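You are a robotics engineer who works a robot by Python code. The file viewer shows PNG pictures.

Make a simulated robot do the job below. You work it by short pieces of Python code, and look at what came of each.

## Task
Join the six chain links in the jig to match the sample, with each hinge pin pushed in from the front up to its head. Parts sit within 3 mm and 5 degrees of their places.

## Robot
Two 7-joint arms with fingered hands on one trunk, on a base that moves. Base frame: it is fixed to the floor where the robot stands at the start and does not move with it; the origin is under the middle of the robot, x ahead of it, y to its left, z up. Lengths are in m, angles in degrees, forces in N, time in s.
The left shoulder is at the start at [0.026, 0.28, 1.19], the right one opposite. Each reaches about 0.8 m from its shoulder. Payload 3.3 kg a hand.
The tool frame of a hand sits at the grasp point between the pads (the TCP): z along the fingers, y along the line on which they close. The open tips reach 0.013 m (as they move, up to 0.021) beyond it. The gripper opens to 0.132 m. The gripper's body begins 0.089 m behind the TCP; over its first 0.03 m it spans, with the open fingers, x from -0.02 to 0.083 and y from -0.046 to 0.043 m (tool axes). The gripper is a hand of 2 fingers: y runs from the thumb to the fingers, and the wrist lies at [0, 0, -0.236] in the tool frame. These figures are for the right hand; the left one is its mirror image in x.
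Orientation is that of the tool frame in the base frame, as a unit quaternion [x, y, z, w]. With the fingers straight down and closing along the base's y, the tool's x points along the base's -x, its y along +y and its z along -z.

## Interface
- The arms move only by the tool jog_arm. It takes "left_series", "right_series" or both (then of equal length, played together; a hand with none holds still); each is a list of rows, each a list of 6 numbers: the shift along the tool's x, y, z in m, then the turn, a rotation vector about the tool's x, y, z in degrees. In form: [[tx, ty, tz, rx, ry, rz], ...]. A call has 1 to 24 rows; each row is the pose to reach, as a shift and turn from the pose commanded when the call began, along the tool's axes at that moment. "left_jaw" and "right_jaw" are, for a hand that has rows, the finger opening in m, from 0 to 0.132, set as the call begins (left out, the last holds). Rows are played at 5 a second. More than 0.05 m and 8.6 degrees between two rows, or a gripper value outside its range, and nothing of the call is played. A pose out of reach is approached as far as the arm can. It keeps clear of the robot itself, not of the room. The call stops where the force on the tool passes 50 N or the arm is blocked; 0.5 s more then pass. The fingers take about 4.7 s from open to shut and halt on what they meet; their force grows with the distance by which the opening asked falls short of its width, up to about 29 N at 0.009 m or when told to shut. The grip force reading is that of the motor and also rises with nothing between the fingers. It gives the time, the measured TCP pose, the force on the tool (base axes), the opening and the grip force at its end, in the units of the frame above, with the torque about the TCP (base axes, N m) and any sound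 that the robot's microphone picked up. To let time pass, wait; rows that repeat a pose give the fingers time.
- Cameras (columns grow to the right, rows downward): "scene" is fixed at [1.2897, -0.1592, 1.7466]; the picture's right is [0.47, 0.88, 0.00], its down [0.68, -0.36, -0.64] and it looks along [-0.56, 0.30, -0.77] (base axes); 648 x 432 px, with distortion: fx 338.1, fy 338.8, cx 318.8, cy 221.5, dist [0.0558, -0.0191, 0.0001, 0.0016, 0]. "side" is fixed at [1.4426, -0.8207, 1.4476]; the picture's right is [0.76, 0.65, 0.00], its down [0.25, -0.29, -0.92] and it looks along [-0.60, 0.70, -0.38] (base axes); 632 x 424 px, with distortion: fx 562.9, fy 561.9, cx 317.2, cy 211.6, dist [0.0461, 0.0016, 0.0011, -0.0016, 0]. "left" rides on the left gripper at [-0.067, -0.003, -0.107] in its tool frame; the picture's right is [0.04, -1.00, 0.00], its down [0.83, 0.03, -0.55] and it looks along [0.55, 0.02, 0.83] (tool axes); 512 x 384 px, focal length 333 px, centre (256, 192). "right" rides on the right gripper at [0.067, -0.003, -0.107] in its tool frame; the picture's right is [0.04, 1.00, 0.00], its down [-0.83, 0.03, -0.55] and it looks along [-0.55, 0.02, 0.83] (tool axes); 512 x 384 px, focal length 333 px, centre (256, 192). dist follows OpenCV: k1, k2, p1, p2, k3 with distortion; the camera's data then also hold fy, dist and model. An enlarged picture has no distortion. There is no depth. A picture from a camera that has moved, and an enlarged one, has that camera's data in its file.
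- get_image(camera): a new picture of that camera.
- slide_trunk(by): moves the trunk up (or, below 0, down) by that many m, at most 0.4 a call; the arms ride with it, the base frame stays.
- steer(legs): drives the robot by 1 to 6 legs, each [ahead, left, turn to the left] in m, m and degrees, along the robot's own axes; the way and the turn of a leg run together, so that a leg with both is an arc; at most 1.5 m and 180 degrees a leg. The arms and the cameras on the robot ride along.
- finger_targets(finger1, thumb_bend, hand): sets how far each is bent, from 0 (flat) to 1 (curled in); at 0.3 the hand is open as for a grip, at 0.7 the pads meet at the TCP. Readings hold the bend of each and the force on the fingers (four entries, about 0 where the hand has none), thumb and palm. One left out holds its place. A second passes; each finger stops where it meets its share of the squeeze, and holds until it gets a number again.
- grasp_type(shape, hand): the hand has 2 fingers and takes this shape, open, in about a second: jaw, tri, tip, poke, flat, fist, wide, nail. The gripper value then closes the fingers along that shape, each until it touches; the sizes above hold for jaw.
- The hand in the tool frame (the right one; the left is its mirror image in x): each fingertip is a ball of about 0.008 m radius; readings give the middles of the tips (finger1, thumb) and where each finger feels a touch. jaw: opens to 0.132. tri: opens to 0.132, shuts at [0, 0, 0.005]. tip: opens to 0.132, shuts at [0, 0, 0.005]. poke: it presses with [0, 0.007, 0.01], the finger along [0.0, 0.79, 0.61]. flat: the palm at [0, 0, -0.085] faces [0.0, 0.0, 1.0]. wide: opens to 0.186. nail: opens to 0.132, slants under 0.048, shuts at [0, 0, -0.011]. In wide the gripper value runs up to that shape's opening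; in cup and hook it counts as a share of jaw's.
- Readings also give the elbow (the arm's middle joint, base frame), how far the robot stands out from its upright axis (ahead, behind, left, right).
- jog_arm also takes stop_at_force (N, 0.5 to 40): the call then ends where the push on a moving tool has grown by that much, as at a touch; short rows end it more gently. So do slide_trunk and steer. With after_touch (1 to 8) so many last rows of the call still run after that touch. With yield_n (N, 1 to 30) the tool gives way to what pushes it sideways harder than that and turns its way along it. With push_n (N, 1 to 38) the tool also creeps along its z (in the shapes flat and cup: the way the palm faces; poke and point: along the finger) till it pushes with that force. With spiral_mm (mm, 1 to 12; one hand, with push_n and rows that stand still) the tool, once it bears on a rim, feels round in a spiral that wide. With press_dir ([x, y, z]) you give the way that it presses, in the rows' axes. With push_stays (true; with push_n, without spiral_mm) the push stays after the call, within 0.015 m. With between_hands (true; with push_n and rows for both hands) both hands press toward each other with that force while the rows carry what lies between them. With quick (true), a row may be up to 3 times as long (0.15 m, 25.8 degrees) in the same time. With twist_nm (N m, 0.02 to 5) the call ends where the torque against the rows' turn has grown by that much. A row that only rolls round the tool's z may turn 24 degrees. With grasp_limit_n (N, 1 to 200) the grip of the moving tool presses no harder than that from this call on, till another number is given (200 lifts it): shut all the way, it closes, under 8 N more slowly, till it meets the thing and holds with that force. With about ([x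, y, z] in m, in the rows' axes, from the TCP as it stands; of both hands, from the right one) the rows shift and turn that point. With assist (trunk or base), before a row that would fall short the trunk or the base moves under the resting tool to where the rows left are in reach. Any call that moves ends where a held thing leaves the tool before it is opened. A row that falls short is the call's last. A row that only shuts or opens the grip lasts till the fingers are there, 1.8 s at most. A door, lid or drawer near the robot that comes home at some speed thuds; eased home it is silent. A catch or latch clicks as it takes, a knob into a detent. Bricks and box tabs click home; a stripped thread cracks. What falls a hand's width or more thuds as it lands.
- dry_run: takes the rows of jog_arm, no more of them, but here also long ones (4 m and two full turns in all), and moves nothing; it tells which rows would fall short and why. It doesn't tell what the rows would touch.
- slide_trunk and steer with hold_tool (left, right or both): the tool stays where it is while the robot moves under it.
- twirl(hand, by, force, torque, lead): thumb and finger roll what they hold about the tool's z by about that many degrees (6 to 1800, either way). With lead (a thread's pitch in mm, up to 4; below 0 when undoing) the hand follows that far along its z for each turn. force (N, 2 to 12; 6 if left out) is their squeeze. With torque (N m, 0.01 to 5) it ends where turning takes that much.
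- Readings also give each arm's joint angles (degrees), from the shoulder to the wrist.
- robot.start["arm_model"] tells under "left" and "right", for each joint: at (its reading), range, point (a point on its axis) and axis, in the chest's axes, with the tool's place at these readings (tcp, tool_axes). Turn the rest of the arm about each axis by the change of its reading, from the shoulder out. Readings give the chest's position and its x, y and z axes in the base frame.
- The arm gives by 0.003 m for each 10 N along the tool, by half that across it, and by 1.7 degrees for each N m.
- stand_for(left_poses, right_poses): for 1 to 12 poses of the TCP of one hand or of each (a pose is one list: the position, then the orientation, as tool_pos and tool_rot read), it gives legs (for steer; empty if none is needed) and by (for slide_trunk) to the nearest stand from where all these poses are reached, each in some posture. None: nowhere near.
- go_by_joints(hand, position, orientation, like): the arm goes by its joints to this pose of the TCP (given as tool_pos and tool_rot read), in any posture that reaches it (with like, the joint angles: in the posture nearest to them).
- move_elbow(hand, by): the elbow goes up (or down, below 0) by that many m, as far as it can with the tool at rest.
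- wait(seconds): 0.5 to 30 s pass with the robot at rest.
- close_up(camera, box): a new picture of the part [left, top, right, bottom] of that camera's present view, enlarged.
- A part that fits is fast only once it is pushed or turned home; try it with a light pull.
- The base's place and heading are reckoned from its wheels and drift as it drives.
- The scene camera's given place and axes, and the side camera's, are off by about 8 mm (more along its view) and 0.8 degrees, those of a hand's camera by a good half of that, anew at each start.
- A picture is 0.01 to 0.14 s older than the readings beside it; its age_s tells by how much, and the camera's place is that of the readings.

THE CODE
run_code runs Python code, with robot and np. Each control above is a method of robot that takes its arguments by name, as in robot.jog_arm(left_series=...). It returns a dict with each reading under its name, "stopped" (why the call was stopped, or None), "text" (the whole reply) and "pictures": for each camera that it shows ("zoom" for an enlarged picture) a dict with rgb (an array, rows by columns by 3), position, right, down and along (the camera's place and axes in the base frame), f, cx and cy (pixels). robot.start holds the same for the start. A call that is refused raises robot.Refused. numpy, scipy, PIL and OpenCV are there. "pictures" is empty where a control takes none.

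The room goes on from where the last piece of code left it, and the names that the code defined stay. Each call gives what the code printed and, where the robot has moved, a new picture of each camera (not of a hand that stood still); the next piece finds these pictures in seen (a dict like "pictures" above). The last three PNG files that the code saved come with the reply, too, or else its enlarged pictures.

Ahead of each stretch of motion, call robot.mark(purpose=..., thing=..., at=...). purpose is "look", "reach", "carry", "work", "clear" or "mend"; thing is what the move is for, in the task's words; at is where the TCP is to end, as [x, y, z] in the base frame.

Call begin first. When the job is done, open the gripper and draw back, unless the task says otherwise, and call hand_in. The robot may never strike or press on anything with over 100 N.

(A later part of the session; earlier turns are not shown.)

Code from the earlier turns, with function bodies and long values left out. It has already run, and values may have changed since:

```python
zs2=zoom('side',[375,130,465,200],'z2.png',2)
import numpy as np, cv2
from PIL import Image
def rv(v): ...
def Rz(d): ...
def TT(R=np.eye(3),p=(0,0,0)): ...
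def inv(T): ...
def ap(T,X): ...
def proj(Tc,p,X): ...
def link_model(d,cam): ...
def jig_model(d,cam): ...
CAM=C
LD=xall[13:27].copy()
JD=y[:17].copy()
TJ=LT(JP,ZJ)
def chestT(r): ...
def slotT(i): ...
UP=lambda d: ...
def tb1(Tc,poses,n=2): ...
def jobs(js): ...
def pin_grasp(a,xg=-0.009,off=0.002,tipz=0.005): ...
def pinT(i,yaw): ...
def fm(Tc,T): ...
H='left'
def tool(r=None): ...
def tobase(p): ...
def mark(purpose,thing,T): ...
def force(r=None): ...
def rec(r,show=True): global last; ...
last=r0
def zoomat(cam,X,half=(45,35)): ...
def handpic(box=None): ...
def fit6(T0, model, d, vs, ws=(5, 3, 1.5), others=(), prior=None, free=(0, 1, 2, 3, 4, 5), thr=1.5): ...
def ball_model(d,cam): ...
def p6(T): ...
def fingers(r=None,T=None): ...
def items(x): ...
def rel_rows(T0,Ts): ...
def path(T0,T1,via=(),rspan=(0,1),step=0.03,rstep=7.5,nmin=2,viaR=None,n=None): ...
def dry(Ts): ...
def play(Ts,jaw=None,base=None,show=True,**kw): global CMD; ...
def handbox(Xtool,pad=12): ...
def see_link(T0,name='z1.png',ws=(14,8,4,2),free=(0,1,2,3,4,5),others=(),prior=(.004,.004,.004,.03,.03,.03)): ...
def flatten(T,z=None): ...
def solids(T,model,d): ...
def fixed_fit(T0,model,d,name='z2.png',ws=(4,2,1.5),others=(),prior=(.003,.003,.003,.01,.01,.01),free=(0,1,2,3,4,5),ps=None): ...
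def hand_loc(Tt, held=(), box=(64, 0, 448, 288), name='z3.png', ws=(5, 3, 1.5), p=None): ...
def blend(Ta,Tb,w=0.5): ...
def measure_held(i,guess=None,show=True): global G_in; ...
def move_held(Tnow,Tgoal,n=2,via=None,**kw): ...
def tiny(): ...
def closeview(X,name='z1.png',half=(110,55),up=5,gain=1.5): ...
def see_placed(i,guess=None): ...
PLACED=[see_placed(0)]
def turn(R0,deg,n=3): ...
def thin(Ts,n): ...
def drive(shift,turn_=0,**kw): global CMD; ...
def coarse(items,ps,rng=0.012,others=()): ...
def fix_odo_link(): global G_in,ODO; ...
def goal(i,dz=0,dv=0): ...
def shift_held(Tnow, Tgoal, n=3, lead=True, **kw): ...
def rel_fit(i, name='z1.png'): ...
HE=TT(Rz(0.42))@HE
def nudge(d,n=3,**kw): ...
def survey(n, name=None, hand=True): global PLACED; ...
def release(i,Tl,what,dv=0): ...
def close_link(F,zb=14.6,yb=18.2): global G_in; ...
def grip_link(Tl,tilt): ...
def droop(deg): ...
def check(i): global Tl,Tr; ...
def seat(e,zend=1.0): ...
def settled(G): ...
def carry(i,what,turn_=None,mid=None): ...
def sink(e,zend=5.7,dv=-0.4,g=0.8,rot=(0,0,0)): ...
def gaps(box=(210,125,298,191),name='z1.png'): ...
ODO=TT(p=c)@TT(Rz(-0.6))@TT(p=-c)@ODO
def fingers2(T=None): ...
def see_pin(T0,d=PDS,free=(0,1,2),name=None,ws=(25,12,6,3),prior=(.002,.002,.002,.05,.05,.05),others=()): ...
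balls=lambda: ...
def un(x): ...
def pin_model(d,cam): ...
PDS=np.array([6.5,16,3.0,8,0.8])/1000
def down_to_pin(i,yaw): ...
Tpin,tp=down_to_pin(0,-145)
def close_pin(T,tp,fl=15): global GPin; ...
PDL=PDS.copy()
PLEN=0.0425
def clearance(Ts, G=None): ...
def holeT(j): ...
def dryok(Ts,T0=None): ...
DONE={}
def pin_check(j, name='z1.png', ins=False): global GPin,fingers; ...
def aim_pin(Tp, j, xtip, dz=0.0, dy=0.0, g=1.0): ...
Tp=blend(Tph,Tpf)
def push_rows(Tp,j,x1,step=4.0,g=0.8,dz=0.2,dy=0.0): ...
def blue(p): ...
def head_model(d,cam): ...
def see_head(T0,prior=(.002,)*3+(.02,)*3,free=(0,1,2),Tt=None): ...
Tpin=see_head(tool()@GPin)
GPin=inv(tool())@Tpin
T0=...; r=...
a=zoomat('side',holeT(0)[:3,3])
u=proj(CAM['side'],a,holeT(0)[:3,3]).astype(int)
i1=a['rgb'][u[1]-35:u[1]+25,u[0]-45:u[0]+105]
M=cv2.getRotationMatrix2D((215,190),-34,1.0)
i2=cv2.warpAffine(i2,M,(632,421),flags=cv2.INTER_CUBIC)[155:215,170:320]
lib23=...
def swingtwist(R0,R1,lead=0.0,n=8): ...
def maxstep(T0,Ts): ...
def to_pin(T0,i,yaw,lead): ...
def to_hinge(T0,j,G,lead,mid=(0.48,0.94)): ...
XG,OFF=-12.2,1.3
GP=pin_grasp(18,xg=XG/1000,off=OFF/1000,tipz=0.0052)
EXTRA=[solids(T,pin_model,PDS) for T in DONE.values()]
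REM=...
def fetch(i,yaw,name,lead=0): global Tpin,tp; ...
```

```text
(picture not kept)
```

```python
lib24=r'''
def down_to_pin(i,yaw):
    T=see_pin(pinT(i,yaw),PDS,prior=(.001,)*3+(.02,)*3)
    if np.linalg.norm(T[:3,3]-pinT(i,yaw)[:3,3])>0.005: return None
    r=play(path(tool(),T@GP,n=4),stop_at_force=5)
    if r['stopped']: return None
    T=see_head(T,prior=(.001,)*6);T=see_pin(T,PDS,ws=(6,3),prior=(.001,)*3+(.02,)*3);tp=ap(inv(T)@tool(),[[0,0,0.0052]])[0]*1000;print('pinch point in pin',tp.round(2))
    return T,tp
def close_pin(T,tp,fl=16):
    global GPin
    d=0.8*(np.array([XG,0,OFF])-tp)
    r=play([TT(p=T[:3,:3]@d/1000)@tool()]*4,jaw=0.0,grasp_limit_n=fl)
    if r[H+'_gripper_force']<fl-3: r=play([tool()],jaw=0.0)
    T=see_head(T,prior=(.001,)*6);T=see_pin(T,PDS,(0,1,2,4,5),None,ws=(10,5,3),prior=(.002,)*3+(.04,)*3);t=ap(inv(T)@tool(),last['left_fingertips'])*1000;print('tips in pin',t.round(1).ravel())
    GPin=inv(tool())@T;c=t.mean(0)
    return 0.005<last[H+'_grip_width']<0.012 and -14<c[0]<-9.5 and abs(c[2]-1.3)<1.8
def bring(i,j,what):
    global GPin,Tp
    mark('carry',what,TT(p=[-0.048,0,0])@holeT(j)@inv(GPin))
    r=play(path(tool(),UP(0.041)@tool(),n=4),stop_at_force=12)
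    if r['stopped']: return False
    REM.remove(i)
    T=see_pin(tool()@GPin,PDL,(0,1,2,4,5),None,prior=(.002,)*3+(.1,)*3);GPin=inv(tool())@T
    for lead,mid in ((0,(0.48,0.94)),(-0.7,(0.48,0.94)),(0,(0.50,0.945)),(None,(0.48,0.94)),(-0.7,(0.51,0.95)),(0.5,(0.47,0.935))):
        Bp=to_hinge(tool(),j,GPin,lead,mid);cl=clearance([tool()]+Bp,GPin);ok,t=dryok(Bp+[TT(p=[0.006,0,0])@holeT(j)@inv(GPin)]);print(lead,mid,cl,maxstep(tool(),Bp),t[:120])
        if ok and cl.min()>0.005 and maxstep(tool(),Bp)[0]<8.55: break
    else: return False
    r=play(Bp)
    if r['stopped'] or np.linalg.norm(tool()[:3,3]-Bp[-1][:3,3])>0.006: return False
    Tp=blend(*pin_check(j,None));return True
'''
exec(lib24)
ok=close_pin(Tpin,tp);print(ok)
if ok: ok=bring(1,1,'second hinge pin to the second hinge')
tiny()
```

```text
t 164.6 stop: None | tcp [ 0.5646 -0.2306  0.9132] F [-0.1 -0.3 -0.2] w 0.0114 gf 15.9 q [  7  16  -7  82  26 -86 -34] chest z 1.4413
    ['left_mean force: [-0.37, 0.3, 0.38]', 'left_touch: [[0.0002, 0.0077, 0.0035], [0.0008, -0.0063, 0.0039]]', 'right_mean force: [-0.24, -0.07, -0.05]', "left joints allow a turn about the tool's z of: [270.0, -210.0]"]
    off aim [-0.65  0.04 -0.27] [0. 0. 0.] tips [  0.   12.1   4.6  -0.3 -10.9   4.2]
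head fit [(0.29, 24)] [-1.57  0.42  0.71] tips in pin [-10.9  11.2   1.4 -11.1 -11.8   1.7]
pin fit [(0.2, 43)] vs guess [ 0.49  0.01 -0.32 -0.   -0.98 -0.5 ]
tips in pin [-11.5  11.1   2.  -11.5 -11.9   2.3]
True
t 166.7 stop: None | tcp [ 0.5662 -0.2284  0.9542] F [ 0.7 -0.1 -0.3] w 0.0114 gf 15.8 q [  7  20  -8  91  27 -94 -34] chest z 1.4413
    ['left_touch: [[0.0005, 0.007, 0.0046], [0.0012, -0.0058, 0.0038]]', "left joints allow a turn about the tool's z of: [220.0, -250.0]"]
    off aim [1.6  2.21 0.  ] [-0.09  0.01 -0.1 ] tips [  0.   12.1   4.6  -0.3 -10.9   4.2]
pin fit [(0.16, 93)] vs guess [ 0.13  0.01 -0.12 -0.   -0.17  0.02]
0 (0.48, 0.94) [0.037 0.076 0.119 0.011 0.008 0.008] (np.float64(8.0), 20) every row is in reach
t 171.6 stop: None | tcp [0.4648 0.0544 0.8894] F [-0.4  0.1  0.6] w 0.0114 gf 15.5 q [-36   2  32  62  11  34 121] chest z 1.4409
    ['left_touch: [[-0.0005, 0.0069, 0.0034], [0.0006, -0.0063, 0.0043]]', "left joints allow a turn about the tool's z of: [360.0, -140.0]"]
    off aim [-1.04  0.72  1.17] [ 0.04 -0.09  0.45] tips [  0.   12.1   4.6  -0.3 -10.9   4.2]
pin fit [(0.2, 92)] vs guess [-0.3  -0.04  0.04  0.    0.71  0.11]
read  tip [-8.85  1.22  1.58] head [-51.34   0.8    2.04] yaw,rise [ 0.57 -0.62]
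hand  tip [-8.88 -0.2   0.9 ] head [-51.38  -0.6    1.53] yaw,rise [ 0.53 -0.85]
fixed tip [-8.24 -0.2   1.32] head [-50.74  -0.59   1.67] yaw,rise [ 0.53 -0.48]
tips in pin [-11.3  11.2   1.9 -11.4 -11.8   2.2] [109, 115, 124, 174, 145, 56, 0] [(0.26, 91), (0.36, 77)]
at 172 s; pictures: scene, left, side, z0.png
```

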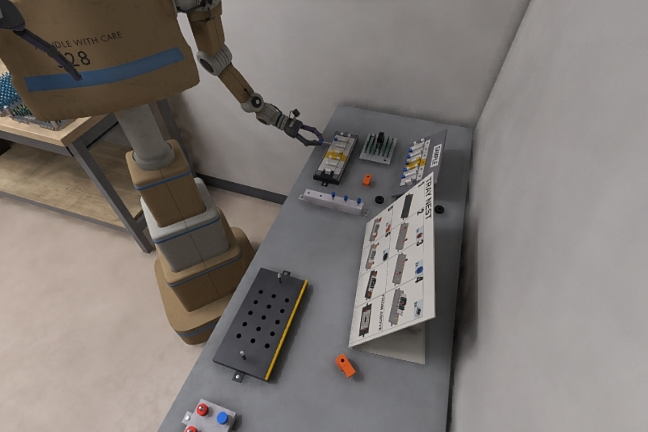

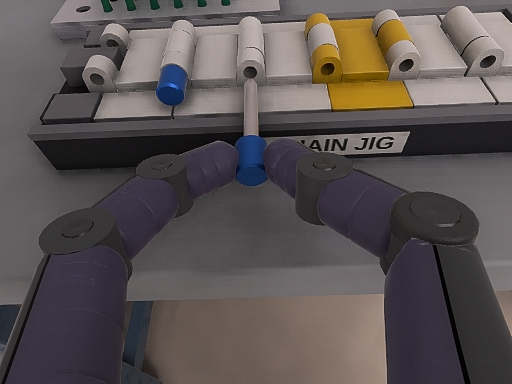

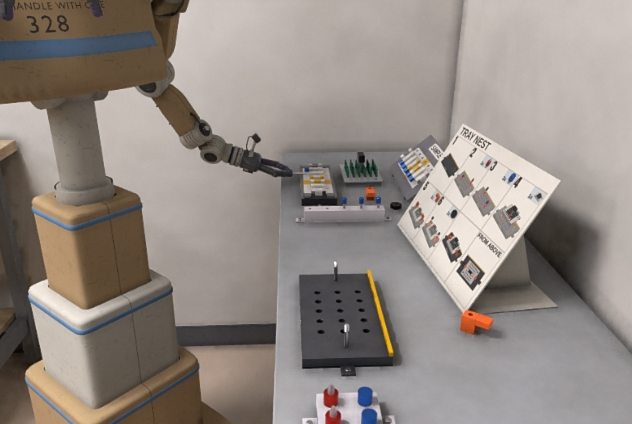

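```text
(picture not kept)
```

```python
lib25=r'''
def insert(j,name):
    global Tp,Tpin,GPin
    mark('work','push the %s hinge pin in up to its head'%name,holeT(j)@inv(GPin))
    r=play(push_rows(Tp,j,27,step=4.8,g=0.85),stop_at_force=7)
    Tp=blend(*pin_check(j,None,True));e=ap(inv(holeT(j)),Tp[:3,3])*1000
    if r['stopped'] or abs(e[1:]).max()>1.5: return False
    T0=tool();D=-e[0]+2.0
    ds=list(np.linspace(0,D-3,4)[1:])+[D-1,D+1,D+3,D+4.8]
    r=play([TT(p=np.array([d,-0.4*e[1],-0.4*(e[2]-0.2)])/1000)@T0 for d in ds],stop_at_force=15)
    Tpin=see_head(tool()@GPin,prior=(.001,)*6);GPin=inv(tool())@Tpin;print(last['left_finger forces'],last['left_torque']);gaps((190,95,310,185))
    return not r['stopped']
def let_go(j,name):
    global EXTRA
    mark('clear',name+' hinge pin',TT(p=[-0.025,0,0.004])@tool())
    T0=tool();u=min(max(-force()[0]-2.5,0)*0.55,6)
    r=play([TT(p=[-u*k/1000,0,0.0002])@T0 for k in (0.7,1,1,1)],jaw=0.018)
    if r[H+'_grip_width']<0.0145: r=play([tool()],jaw=0.018)
    T0=tool();r=play(path(T0,TT(p=[-0.027,0,0.004])@T0,n=3))
    DONE[j]=TT(p=[0.001,0,0])@holeT(j);EXTRA=[solids(T,pin_model,PDS) for T in DONE.values()]
def sideview(name='z2.png'):
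    a=zoomat('side',TJ[:3,3]);u=proj(CAM['side'],a,TJ[:3,3]+[0,0,0.011]).astype(int)
    Image.fromarray(cv2.resize(a['rgb'][u[1]-75:u[1]+80,u[0]-90:u[0]+65],None,fx=5,fy=5,interpolation=cv2.INTER_CUBIC)).save(name)
def gaps(box=(190,95,310,185),name='z1.png'):
    p=handpic(list(box));im=(255*(p['rgb']/p['rgb'].max())**0.7).astype(np.uint8);Image.fromarray(im).resize((900,675),Image.BICUBIC).crop((200,130,700,675)).save(name)
'''
exec(lib25)
ok=insert(1,'second');print(ok)
```

```text
t 173.8 stop: None | tcp [0.5008 0.0537 0.8878] F [ 0.4 -0.8  0.1] w 0.0114 gf 15.8 q [-32   6  32  58  10  33 121] chest z 1.4409
    ['left_touch: [[0.0, 0.0067, 0.0038], [0.001, -0.0062, 0.0043]]', "left joints allow a turn about the tool's z of: [360.0, -140.0]"]
    off aim [ 0.41 -1.34 -0.25] [ 0.18  0.37 -0.13] tips [  0.   12.1   4.6  -0.3 -10.9   4.2]
pin fit [(0.2, 56)] vs guess [-0.2  -0.01  0.11  0.    0.32  0.02]
read  tip [26.91 -0.06  0.05] head [-15.59  -0.06   0.6 ] yaw,rise [ 0.01 -0.74]
hand  tip [26.97  0.09 -0.67] head [-15.52   0.04  -0.02] yaw,rise [ 0.07 -0.88]
fixed tip [27.84  0.09 -0.6 ] head [-14.65   0.04   0.07] yaw,rise [ 0.07 -0.9 ]
tips in pin [-11.1  11.2   1.8 -11.2 -11.8   2.1] [61, 74, 114, 150, 115, 17, 0] [(0.26, 52), (0.36, 45)]
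t 175.5 stop: None | tcp [0.5175 0.053  0.8877] F [-7.1 -0.1  0.7] w 0.012 gf 15.9 q [-30   8  32  57   9  31 120] chest z 1.4399
    ['left_touch: [[-0.0007, 0.0066, 0.0037], [0.0011, -0.0058, 0.0047]]', "left joints allow a turn about the tool's z of: [360.0, -150.0]"]
    off aim [-5.19 -0.64 -0.17] [0.06 0.08 0.17] tips [  0.   12.1   4.6   0.1 -10.6   3. ]
head fit [(0.28, 23)] [-0.9   0.16  0.13] tips in pin [-10.2  11.    1.6 -11.5 -11.7   1.9]
[15.2, 0.1, 0.0, 0.0, 14.8, 0.1] [-0.04, 0.01, -0.03]
True
at 176 s; pictures: scene, left, side, z1.png
```

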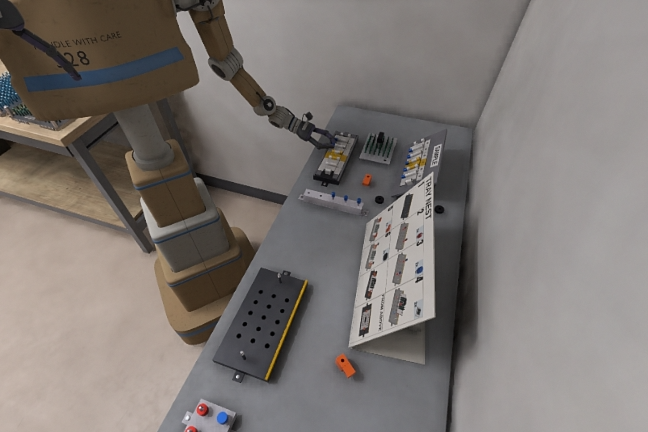

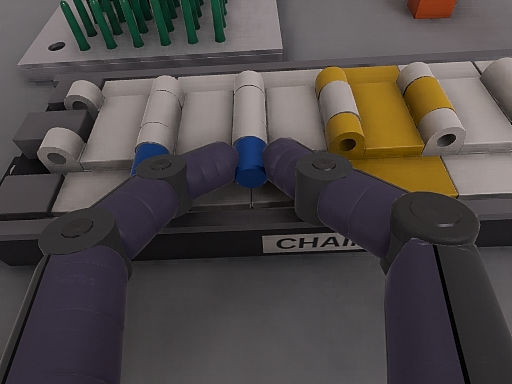

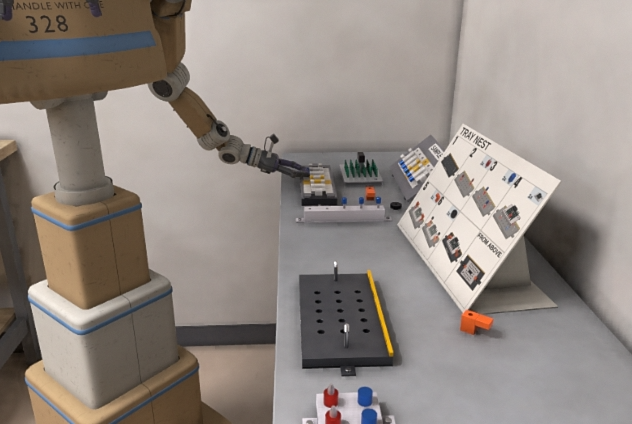

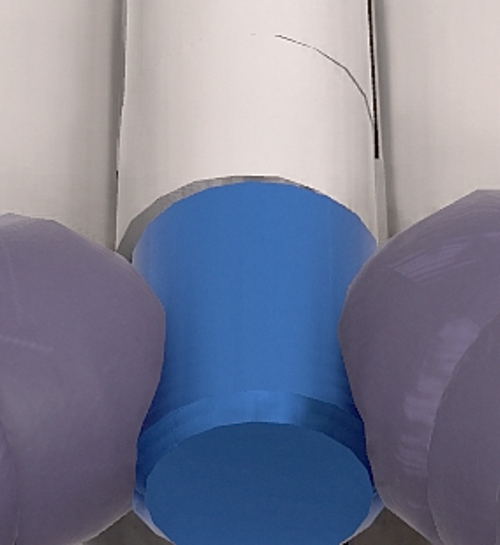

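```python
let_go(1,'second');gaps((130,70,310,205),'z1.png')
ok=fetch(2,-145,'third');print(ok)
```

```text
t 176.7 stop: None | tcp [0.518  0.0527 0.8888] F [-2.3 -1.   1. ] w 0.0175 gf 0.0 q [-30   8  32  57   9  31 120] chest z 1.4398
    ['left_mean force: [-1.47, -1.1, 0.44]', 'left_touch: [[0.0027, 0.0353, -0.0031], [0.0019, -0.015, 0.0127]]', 'right_mean force: [0.35, -0.16, 0.1]', "left joints allow a turn about the tool's z of: [360.0, -150.0]"]
    off aim [ 3.05 -0.35  0.9 ] [ 0.05 -0.22 -0.22] tips [ -0.3  14.6   4.7  -0.3 -14.3   2.9]
t 177.7 stop: None | tcp [0.491  0.0535 0.8917] F [ 0.2  1.1 -0.2] w 0.0172 gf 0.0 q [-33   5  32  61  10  32 120] chest z 1.4398
    ["left joints allow a turn about the tool's z of: [360.0, -140.0]"]
    off aim [ 0.05  0.89 -1.1 ] [-0.  0.  0.] tips [  0.3  17.1   4.5   0.2 -17.1   5.6]
every row is in reach (np.float64(8.0), 21) [0.018 0.031 0.073 0.043 0.011 0.029]
t 182.7 stop: None | tcp [ 0.6113 -0.231   0.9423] F [-0.4  0.2  0.4] w 0.0279 gf 0.0 q [ 14  19   1  79  -2 -88 -16] chest z 1.4394
    ["left joints allow a turn about the tool's z of: [260.0, -350.0]"]
    off aim [ 0.76 -0.53  2.53] [-0.15 -0.18  0.04] tips [ -0.5  21.7   5.    0.  -22.9   5.2]
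pin fit [(0.64, 79)] vs guess [ 0.28  0.13 -0.04  0.    0.    0.  ]
t 184.4 stop: None | tcp [ 0.6112 -0.2308  0.9122] F [-0.5 -0.5  0.3] w 0.0279 gf 0.0 q [ 14  19   0  72  -1 -82 -15] chest z 1.4394
    ["left joints allow a turn about the tool's z of: [290.0, -350.0]"]
    off aim [ 0.58 -0.24 -1.29] [-0.28 -0.28  0.02] tips [ -0.5  21.7   5.    0.  -22.9   5.2]
head fit [(0.61, 52)] [ 0.95  0.05 -0.18] tips in pin [-12.1  22.2   1.7 -11.7 -22.4   1.2]
pin fit [(0.7, 84)] vs guess [-0.39 -0.03  0.32  0.    0.    0.  ]
pinch point in pin [-11.48   0.57   0.82]
head fit [(0.55, 52)] [ 0.35  0.03 -0.27] tips in pin [-12.   22.2   1.6 -11.7 -22.4   1.1]
True
at 184 s; pictures: scene, left, side, z1.png
```

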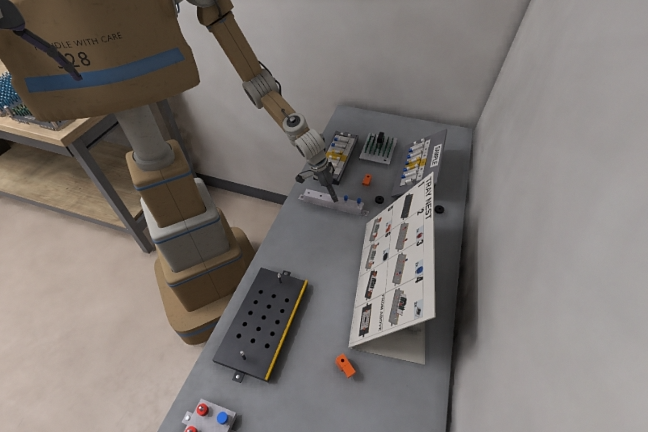

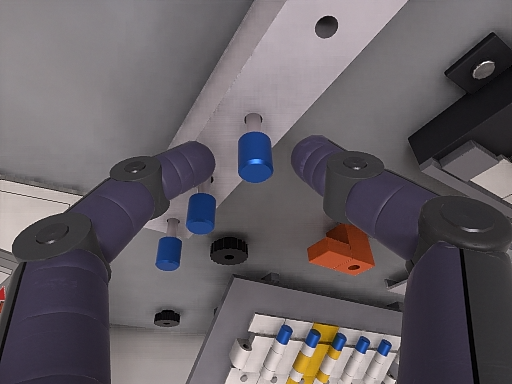

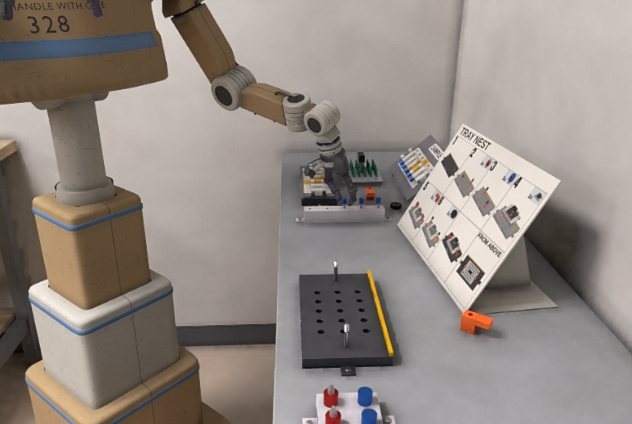

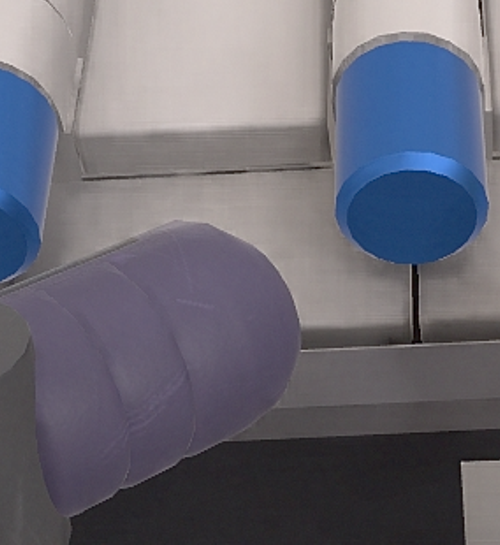

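```python
ok=close_pin(Tpin,tp);print(ok)
if ok: ok=bring(2,2,'third hinge pin to the third hinge')
if ok:
    e=ap(inv(holeT(2))@Tp,[PLEN,0,0])*1000;print(e)
    if abs(e[1:]).max()<2.2 and e[0]<-3: ok=insert(2,'third');print(ok)
    else: tiny()
else: tiny()
```

```text
t 186.3 stop: None | tcp [ 0.6112 -0.2304  0.9127] F [1.  0.  0.2] w 0.0112 gf 16.6 q [ 14  19   0  72  -1 -82 -15] chest z 1.4394
    ['left_mean force: [0.05, 0.05, 0.37]', 'left_touch: [[0.0, 0.0072, 0.0036], [-0.0004, -0.0065, 0.0034]]', 'right_mean force: [0.18, -0.07, 0.23]', "left joints allow a turn about the tool's z of: [290.0, -350.0]"]
    off aim [ 0.57  0.29 -0.08] [0. 0. 0.] tips [ -0.1  11.6   4.    0.3 -11.6   3.6]
head fit [(0.34, 25)] [-2.31  0.56  0.16] tips in pin [-10.8  11.2   0.9 -11.2 -12.    0.6]
pin fit [(0.23, 46)] vs guess [ 0.5   0.04 -0.31 -0.   -1.06 -0.  ]
tips in pin [-11.3  11.2   1.4 -11.7 -12.    1.2]
True
t 188.5 stop: None | tcp [ 0.6093 -0.2308  0.9546] F [ 0.6  0.1 -0.4] w 0.0112 gf 16.3 q [ 13  19   3  82  -3 -91 -17] chest z 1.4394
    ['left_touch: [[-0.0001, 0.0067, 0.0035], [0.0003, -0.006, 0.004]]', "left joints allow a turn about the tool's z of: [260.0, -360.0]"]
    off aim [-1.9  -0.38  0.9 ] [0.26 0.45 0.01] tips [ -0.1  11.6   4.    0.3 -11.6   3.6]
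pin fit [(0.1, 93)] vs guess [ 0.11 -0.   -0.13  0.    0.03  0.04]
0 (0.48, 0.94) [0.04  0.079 0.012 0.008 0.008] (np.float64(8.0), 19) every row is in reach
t 193.5 stop: None | tcp [0.4685 0.0161 0.8875] F [ 0.7 -0.1 -0.6] w 0.0114 gf 16.0 q [-36   6  13  62  32  28 133] chest z 1.4395
    ['left_touch: [[0.0, 0.0075, 0.004], [-0.0002, -0.0054, 0.0037]]', "left joints allow a turn about the tool's z of: [360.0, -140.0]"]
    off aim [ 1.89 -0.19  0.09] [ 0.01 -0.08  0.08] tips [ -0.1  11.6   4.    0.3 -11.6   3.6]
pin fit [(0.19, 97)] vs guess [-0.47  0.12  0.32 -0.    0.46 -0.5 ]
read  tip [-6.08 -0.37  0.95] head [-48.58  -0.06   1.23] yaw,rise [-0.42 -0.38]
hand  tip [-6.13  0.07  0.1 ] head [-48.62   0.37   0.54] yaw,rise [-0.41 -0.6 ]
fixed tip [-5.13  0.06 -0.44] head [-47.62   0.37   0.03] yaw,rise [-0.41 -0.63]
tips in pin [-11.1  11.    1.1 -11.2 -12.2   0.9] [84, 14, 101, 143, 160, 132, 43] [(0.25, 93), (0.18, 79)]
[-5.6257  0.0686 -0.1722]
t 195.6 stop: None | tcp [0.5009 0.0161 0.8868] F [-1.1  0.1  0.2] w 0.0114 gf 15.7 q [-32   9  14  60  30  27 133] chest z 1.4395
    ['left_touch: [[-0.0006, 0.0065, 0.0043], [0.0003, -0.0057, 0.0033]]', "left joints allow a turn about the tool's z of: [360.0, -140.0]"]
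    off aim [-0.21  0.36 -0.49] [-0.19 -0.02 -0.19] tips [ -0.1  11.6   4.    0.3 -11.6   3.6]
pin fit [(0.22, 61)] vs guess [-0.23 -0.04  0.06 -0.    0.68  0.07]
read  tip [26.1  -0.25  0.34] head [-16.4   -0.1    0.73] yaw,rise [-0.2  -0.52]
hand  tip [26.56  0.27  0.17] head [-15.93   0.36   0.7 ] yaw,rise [-0.13 -0.72]
fixed tip [28.07  0.26 -0.22] head [-14.42   0.36   0.47] yaw,rise [-0.13 -0.93]
tips in pin [-10.8  11.1   0.9 -11.  -12.2   0.7] [57, 7, 68, 125, 140, 94, 12] [(0.33, 54), (0.59, 52)]
t 197.3 stop: None | tcp [0.5181 0.0155 0.8857] F [-7.  -1.1  2.5] w 0.0114 gf 16.1 q [-30  11  14  58  29  26 133] chest z 1.4408
    ['left_touch: [[-0.0007, 0.007, 0.0058], [0.0005, -0.0075, 0.0042]]', "left joints allow a turn about the tool's z of: [360.0, -140.0]"]
    off aim [-4.72 -0.5  -0.95] [0.03 0.09 0.03] tips [ -0.1  11.6   4.    0.  -10.6   3.4]
head fit [(0.25, 23)] [ 0.22  0.09 -0.52] tips in pin [-11.   11.    1.4 -11.3 -11.2   1.6]
[19.5, 0.0, 0.1, 0.0, 17.3, 0.0] [0.0, 0.01, 0.06]
True
at 197 s; pictures: scene, left, side, z1.png
```

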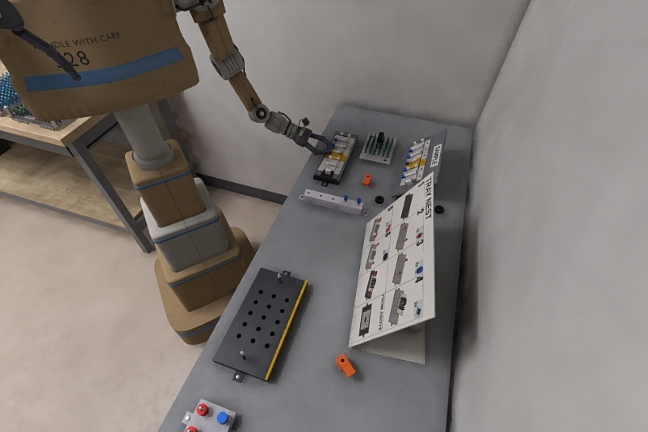

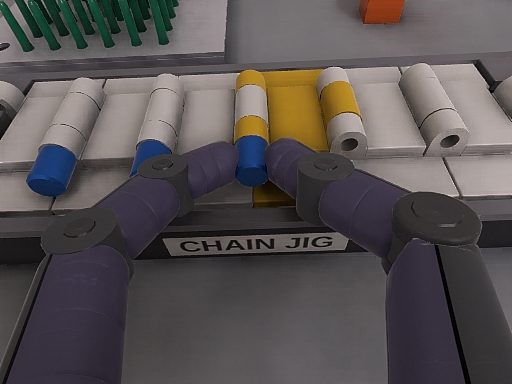

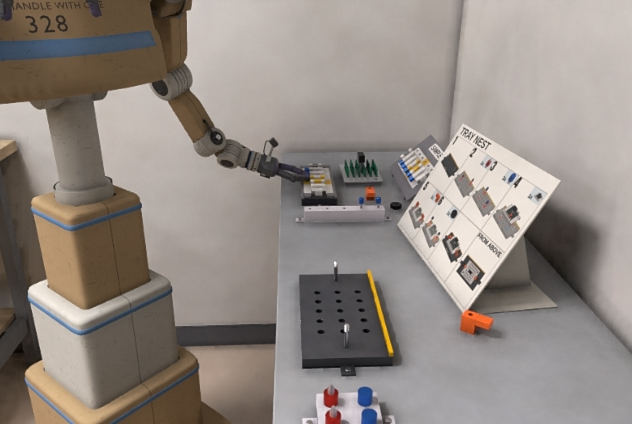

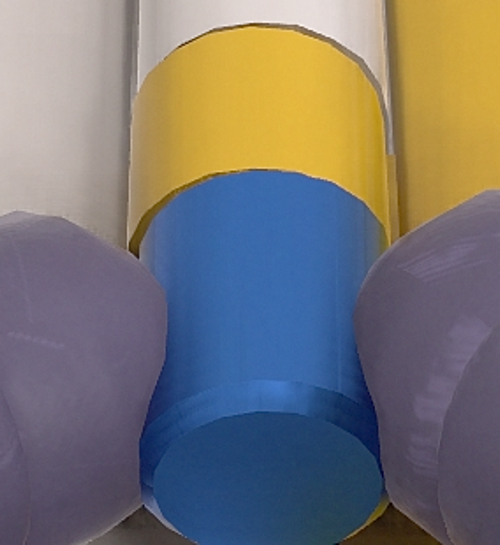

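```python
lib25=lib25.replace("TT(p=[-u*k/1000,0,0.0002])@T0 for k in (0.7,1,1,1)],jaw=0.018)","TT(p=[-u*k/1000,-0.0004*k,0.0002])@T0 for k in (0.7,1,1,1)],jaw=0.017)").replace("play([tool()],jaw=0.018)","play([tool()],jaw=0.020)");exec(lib25)
tb1(ODO@chestT(last),[('pin%d %d'%(i,y),pinT(i,y)@GP) for i in (3,4) for y in (-145,-155,-165)],1)
let_go(2,'third');gaps((130,70,310,205),'z1.png')
ok=fetch(3,-148,'fourth');print(ok)
```

```text
pin3 -145      [ 29  28  -8  49 -34 -67  15] 47
pin3 -155      [ 25  29  -5  54 -34 -66   5] 49
pin3 -165      [ 21  28   0  58 -33 -65  -9] 50
pin4 -145      [ 47  21  -5  16   0 -57 -24] 14
pin4 -155      [ 38  21   1  32   0 -62 -36] 29
pin4 -165      [ 33  21   6  39  -1 -62 -48] 36
t 198.4 stop: None | tcp [0.5181 0.0149 0.8855] F [-4.3 -0.4  1.2] w 0.0167 gf 0.0 q [-30  10  14  58  29  26 133] chest z 1.4401
    ['left_mean force: [-3.24, -3.72, 1.59]', 'left_touch: [[0.0002, 0.0104, 0.0106], [0.0, -0.0124, 0.0084]]', 'right_mean force: [0.24, 0.13, -0.22]', "left joints allow a turn about the tool's z of: [360.0, -140.0]"]
    off aim [ 2.51 -0.17 -0.4 ] [0. 0. 0.] tips [ -0.1  13.6   4.5   0.3 -14.    3.2]
t 199.5 stop: None | tcp [0.494  0.0147 0.89  ] F [ 0.4 -0.1  0.4] w 0.017 gf 0.1 q [-34   8  14  62  30  26 132] chest z 1.4397
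    ["left joints allow a turn about the tool's z of: [360.0, -140.0]"]
    off aim [ 2.89 -0.21  0.5 ] [-0.02  0.01 -0.15] tips [ -0.2  15.8   4.6   0.7 -16.3   4.4]
every row is in reach (np.float64(8.0), 20) [0.017 0.033 0.043 0.01  0.024]
t 204.5 stop: None | tcp [ 0.6574 -0.2305  0.9397] F [ 0.1 -0.1  0.5] w 0.0289 gf 0.0 q [ 22  25   4  63 -30 -78   2] chest z 1.4404
    ["left joints allow a turn about the tool's z of: [280.0, -360.0]"]
    off aim [ 2.18  1.15 -0.12] [ 0.38 -0.14  0.2 ] tips [ -0.3  22.    4.8  -0.1 -21.8   4.7]
pin fit [(0.94, 63)] vs guess [ 0.86 -0.07 -0.94  0.    0.    0.  ]
t 206.1 stop: None | tcp [ 0.655  -0.2318  0.9145] F [0.6 0.6 0. ] w 0.0289 gf 0.1 q [ 23  25   0  58 -26 -72   2] chest z 1.4404
    ["left joints allow a turn about the tool's z of: [280.0, -360.0]"]
    off aim [-0.96 -0.68  1.55] [-0.23 -0.2   0.37] tips [ -0.3  22.    4.8  -0.1 -21.8   4.7]
head fit [(0.8, 52)] [-0.68  0.29  0.65] tips in pin [-13.5  21.8   2.1 -13.4 -22.    2.2]
pin fit [(0.98, 67)] vs guess [ 0.12  0.22 -0.03  0.    0.    0.  ]
pinch point in pin [-13.17  -0.39   1.87]
head fit [(0.78, 51)] [-0.07 -0.23 -0.02] tips in pin [-13.5  21.8   2.2 -13.4 -22.    2.3]
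True
at 206 s; pictures: scene, left, side, z1.png
```

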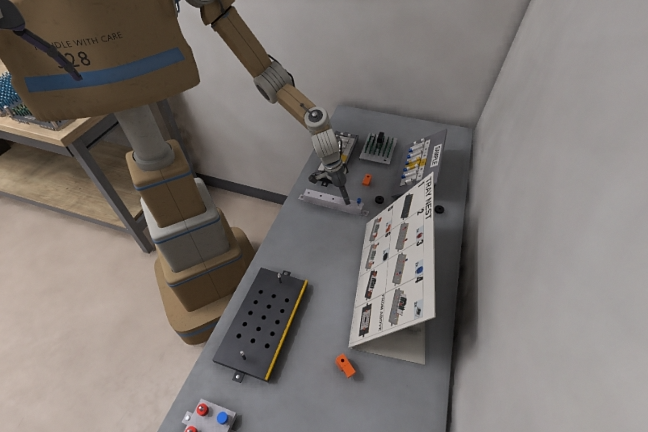

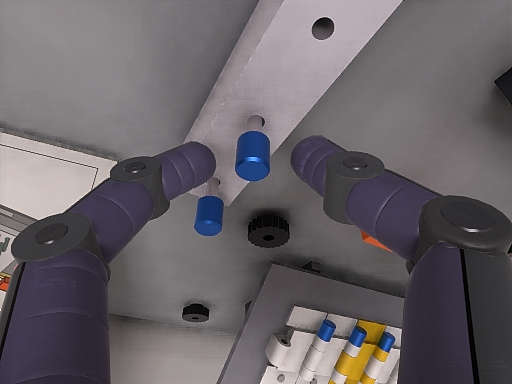

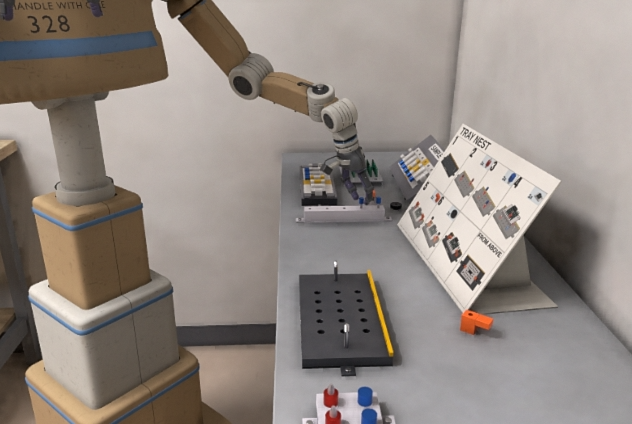

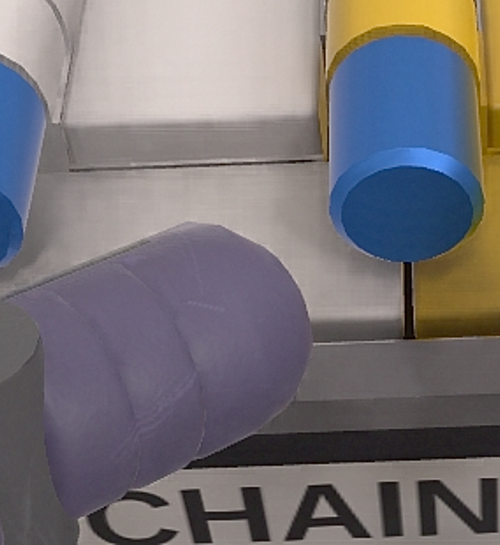

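```python
ok=close_pin(Tpin,tp);print(ok)
if ok: ok=bring(3,3,'fourth hinge pin to the fourth hinge')
if ok:
    e=ap(inv(holeT(3))@Tp,[PLEN,0,0])*1000;print(e)
    if abs(e[1:]).max()<2.2 and e[0]<-3: ok=insert(3,'fourth');print(ok)
    else: tiny()
else: tiny()
```

```text
t 208.0 stop: None | tcp [ 0.6559 -0.2316  0.913 ] F [ 0.5 -0.1 -0.7] w 0.0106 gf 7.7 q [ 23  25   0  58 -26 -72   2] chest z 1.4404
    ['left_mean force: [-0.3, -0.08, 0.12]', 'left_touch: [[0.0016, 0.0068, 0.0049], [0.0006, -0.0067, 0.0046]]', 'right_mean force: [0.28, -0.08, -0.07]', "left joints allow a turn about the tool's z of: [280.0, -360.0]"]
    off aim [ 0.37  0.27 -0.73] [-0.09  0.03 -0.17] tips [ -0.6  12.3   6.1   0.  -11.7   5. ]
t 208.3 stop: None | tcp [ 0.656  -0.2315  0.913 ] F [ 0.4  0.1 -0.1] w 0.0106 gf 7.4 q [ 23  25   0  58 -26 -72   2] chest z 1.4404
    ['left_mean force: [0.2, 0.71, 0.02]', 'left_touch: [[0.0011, 0.007, 0.0052], [0.0, -0.0058, 0.0054]]', 'right_mean force: [0.28, 0.52, -0.01]', "left joints allow a turn about the tool's z of: [280.0, -360.0]"]
    off aim [0.07 0.07 0.  ] [0. 0. 0.] tips [ -0.6  12.3   6.1   0.  -11.7   5. ]
head fit [(0.23, 24)] [-0.48 -0.09 -1.5 ] tips in pin [-10.2  12.3   2.6 -11.3 -11.8   2.5]
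pin fit [(0.19, 54)] vs guess [-0.07 -0.3  -0.15  0.    2.22 -3.2 ]
tips in pin [-10.9  12.    2.4 -10.7 -12.1   2.2]
True
t 210.3 stop: None | tcp [ 0.6548 -0.2313  0.9537] F [-0.8 -0.2  0.4] w 0.0105 gf 7.2 q [ 22  24   8  68 -32 -81   2] chest z 1.4404
    ['left_touch: [[0.0005, 0.0071, 0.0048], [0.0003, -0.0065, 0.005]]', "left joints allow a turn about the tool's z of: [280.0, -360.0]"]
    off aim [-1.2  0.2 -0.3] [ 0.  0. -0.] tips [ -0.6  12.3   6.1   0.  -11.7   5. ]
pin fit [(0.19, 102)] vs guess [-0.3   0.07  0.41 -0.   -0.5   0.38]
0 (0.48, 0.94) [0.038 0.01  0.008 0.008] (np.float64(8.1), 19) every row is in reach
t 216.0 stop: None | tcp [ 0.4679 -0.0215  0.8861] F [-0.2  0.4 -0.1] w 0.0109 gf 7.4 q [-29  11 -12  55  59  17 148] chest z 1.4403
    ['left_touch: [[0.0013, 0.0072, 0.0048], [0.0016, -0.0059, 0.004]]', "left joints allow a turn about the tool's z of: [350.0, -80.0]"]
    off aim [ 1.95 -0.57 -1.78] [0.19 0.2  0.03] tips [ -0.6  12.3   6.1   0.  -11.7   5. ]
pin fit [(0.24, 102)] vs guess [-0.23 -0.12 -0.61 -0.    0.93 -0.03]
read  tip [-5.81 -0.68 -2.48] head [-48.3   -0.68  -1.64] yaw,rise [ 0.   -1.13]
hand  tip [-6.11 -0.82 -1.15] head [-48.59  -0.85  -0.12] yaw,rise [ 0.03 -1.39]
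fixed tip [-5.01 -0.82 -1.61] head [-47.5   -0.85  -0.55] yaw,rise [ 0.03 -1.43]
tips in pin [-10.4  12.1   2.5 -10.2 -11.9   2.3] [87, 0, 23, 107, 125, 129, 151] [(0.37, 94), (0.31, 76)]
[-5.5574 -0.8216 -1.3815]
t 218.1 stop: None | tcp [ 0.4983 -0.019   0.8885] F [ 0.4 -0.4 -0.3] w 0.0109 gf 7.0 q [-26  13 -10  51  57  18 149] chest z 1.4403
    ['left_touch: [[0.0011, 0.0069, 0.005], [0.001, -0.0058, 0.0043]]', "left joints allow a turn about the tool's z of: [360.0, -150.0]"]
    off aim [-2.12  1.75  2.28] [-0.25  0.07  0.01] tips [ -0.6  12.3   6.1   0.  -11.7   5. ]
pin fit [(0.24, 70)] vs guess [ 0.02 -0.32 -0.17  0.    0.38 -1.89]
read  tip [24.65  0.04  0.61] head [-17.82   1.45   0.9 ] yaw,rise [-1.91 -0.38]
hand  tip [26.13 -0.56 -0.71] head [-16.34   0.86  -0.31] yaw,rise [-1.91 -0.55]
fixed tip [26.25 -0.56  0.47] head [-16.22   0.85   0.16] yaw,rise [-1.9   0.41]
tips in pin [-10.8  12.1   2.6  -9.9 -12.    2.4] [61, 0, 6, 85, 119, 143, 112] [(0.6, 55), (0.79, 44)]
t 220.0 stop: None | tcp [ 0.5179 -0.0195  0.8886] F [-10.3  -0.5   2. ] w 0.0114 gf 15.9 q [-24  14  -9  50  54  17 149] chest z 1.4395
    ['left_touch: [[0.0014, 0.007, 0.0044], [0.0016, -0.0066, 0.0067]]', "left joints allow a turn about the tool's z of: [360.0, -150.0]"]
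    off aim [-3.49 -0.21 -0.01] [-0.    0.25 -0.11] tips [ -0.1  12.5   4.4  -0.2 -11.9   2.5]
head fit [(0.25, 23)] [-0.57  0.65 -0.52] tips in pin [-12.   11.4   3.  -11.7 -13.    3.8]
[13.6, 0.1, 0.0, 0.1, 18.3, 0.0] [0.0, 0.0, -0.03]
True
at 220 s; pictures: scene, left, side, z1.png
```

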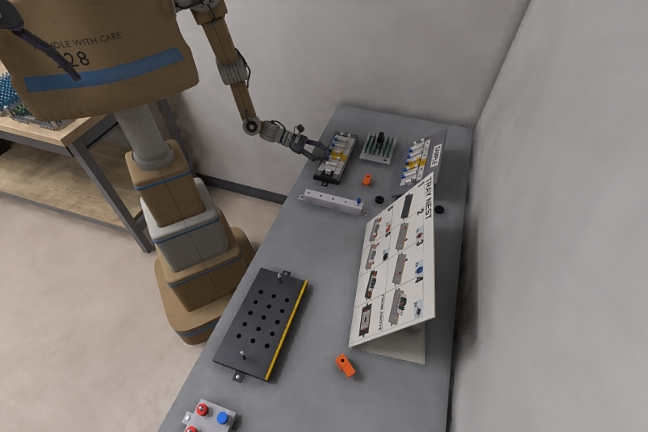

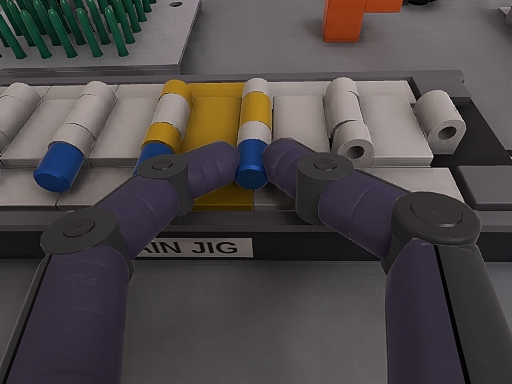

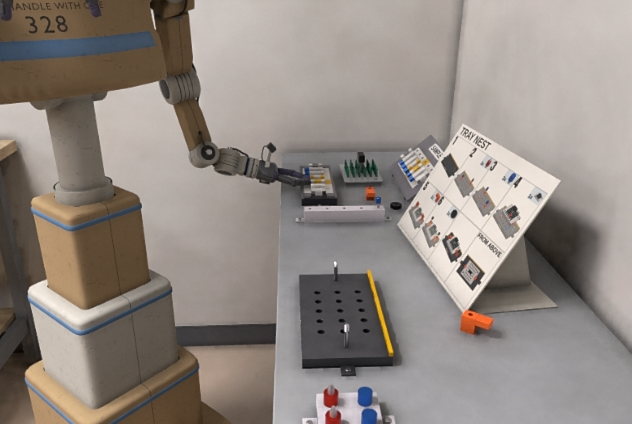

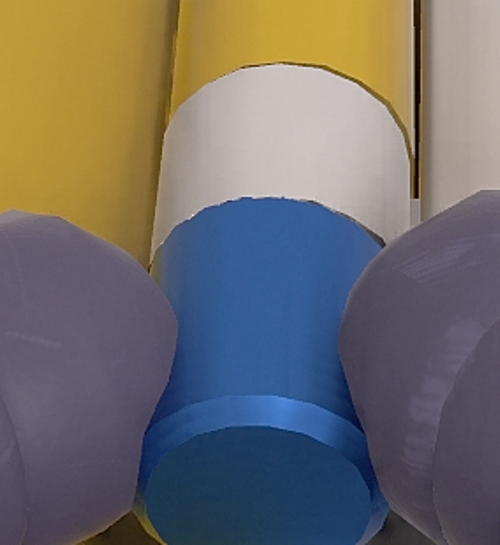

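```python
let_go(3,'fourth')
def hand_survey(idx,box=(128,0,512,288),name=None):
    global fingers
    f0=fingers;fingers=lambda r=None,T=None:fingers2(T)
    try:
        p=handpic(list(box));Th,n=hand_loc(tool(),name=None,ws=(10,6,3,1.5),p=p)
        for ws in ((6,3),(2,1.5)):
            for i in idx:
                o=[fingers2(Th),solids(TJ,jig_model,JD)]+EXTRA+[solids(P_,link_model,LD) for k,P_ in enumerate(PLACED) if abs(k-i)==1]
                PLACED[i],e=fit6(PLACED[i],link_model,LD,[(p,Th@HE)],ws,o,free=(0,1,5))
                if ws[0]==2: print('link',i,p6(inv(slotT(i))@PLACED[i])[[0,1,5]],e)
            Th,n=hand_loc(Th,name=name,ws=(2,1.5),p=p)
    finally: fingers=f0
    for i in idx[1:]: print('hinge',i-1,'fork minus knuckle (front, rear)',((ap(inv(PLACED[i-1])@PLACED[i],[[-0.0105,0.01905,0],[0.0105,0.01905,0]])[:,1]+0.01905)*1000).round(2))
hand_survey([3,4,5])
p=handpic([200,20,420,185]);Image.fromarray(p['rgb']).resize((900,675),Image.BICUBIC).save('z1.png')
```

```text
t 221.2 stop: None | tcp [ 0.5182 -0.0195  0.8886] F [-2.2  1.5  0.8] w 0.0167 gf 0.1 q [-24  14  -9  50  54  17 149] chest z 1.4404
    ['left_mean force: [-1.71, -1.71, 0.76]', 'left_touch: [[0.003, 0.0135, 0.0142], [0.0033, -0.0136, 0.011]]', 'right_mean force: [-0.06, -0.17, 0.16]', "left joints allow a turn about the tool's z of: [360.0, -150.0]"]
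    off aim [ 4.58  0.4  -0.2 ] [ 0.07 -0.27  0.03] tips [  0.4  15.7   5.    0.5 -14.4   3.9]
t 222.1 stop: None | tcp [ 0.4908 -0.0214  0.8917] F [-0.   0.1  0.7] w 0.0169 gf 0.0 q [-27  13 -13  54  59  16 150] chest z 1.4406
    ["left joints allow a turn about the tool's z of: [360.0, -140.0]"]
    off aim [-0.42 -1.88 -0.9 ] [-0.03  0.18 -0.07] tips [ -0.1  15.6   5.2   0.5 -17.3   4.8]
link 3 [-0.11  0.58  0.15] [(0.28, 143)]
link 4 [-0.14  0.53  0.03] [(0.26, 137)]
link 5 [-0.79  0.08 -0.38] [(0.29, 165)]
hinge 3 fork minus knuckle (front, rear) [0.07 0.03]
hinge 4 fork minus knuckle (front, rear) [-0.27 -0.43]
at 222 s; pictures: scene, left, side, z1.png
```

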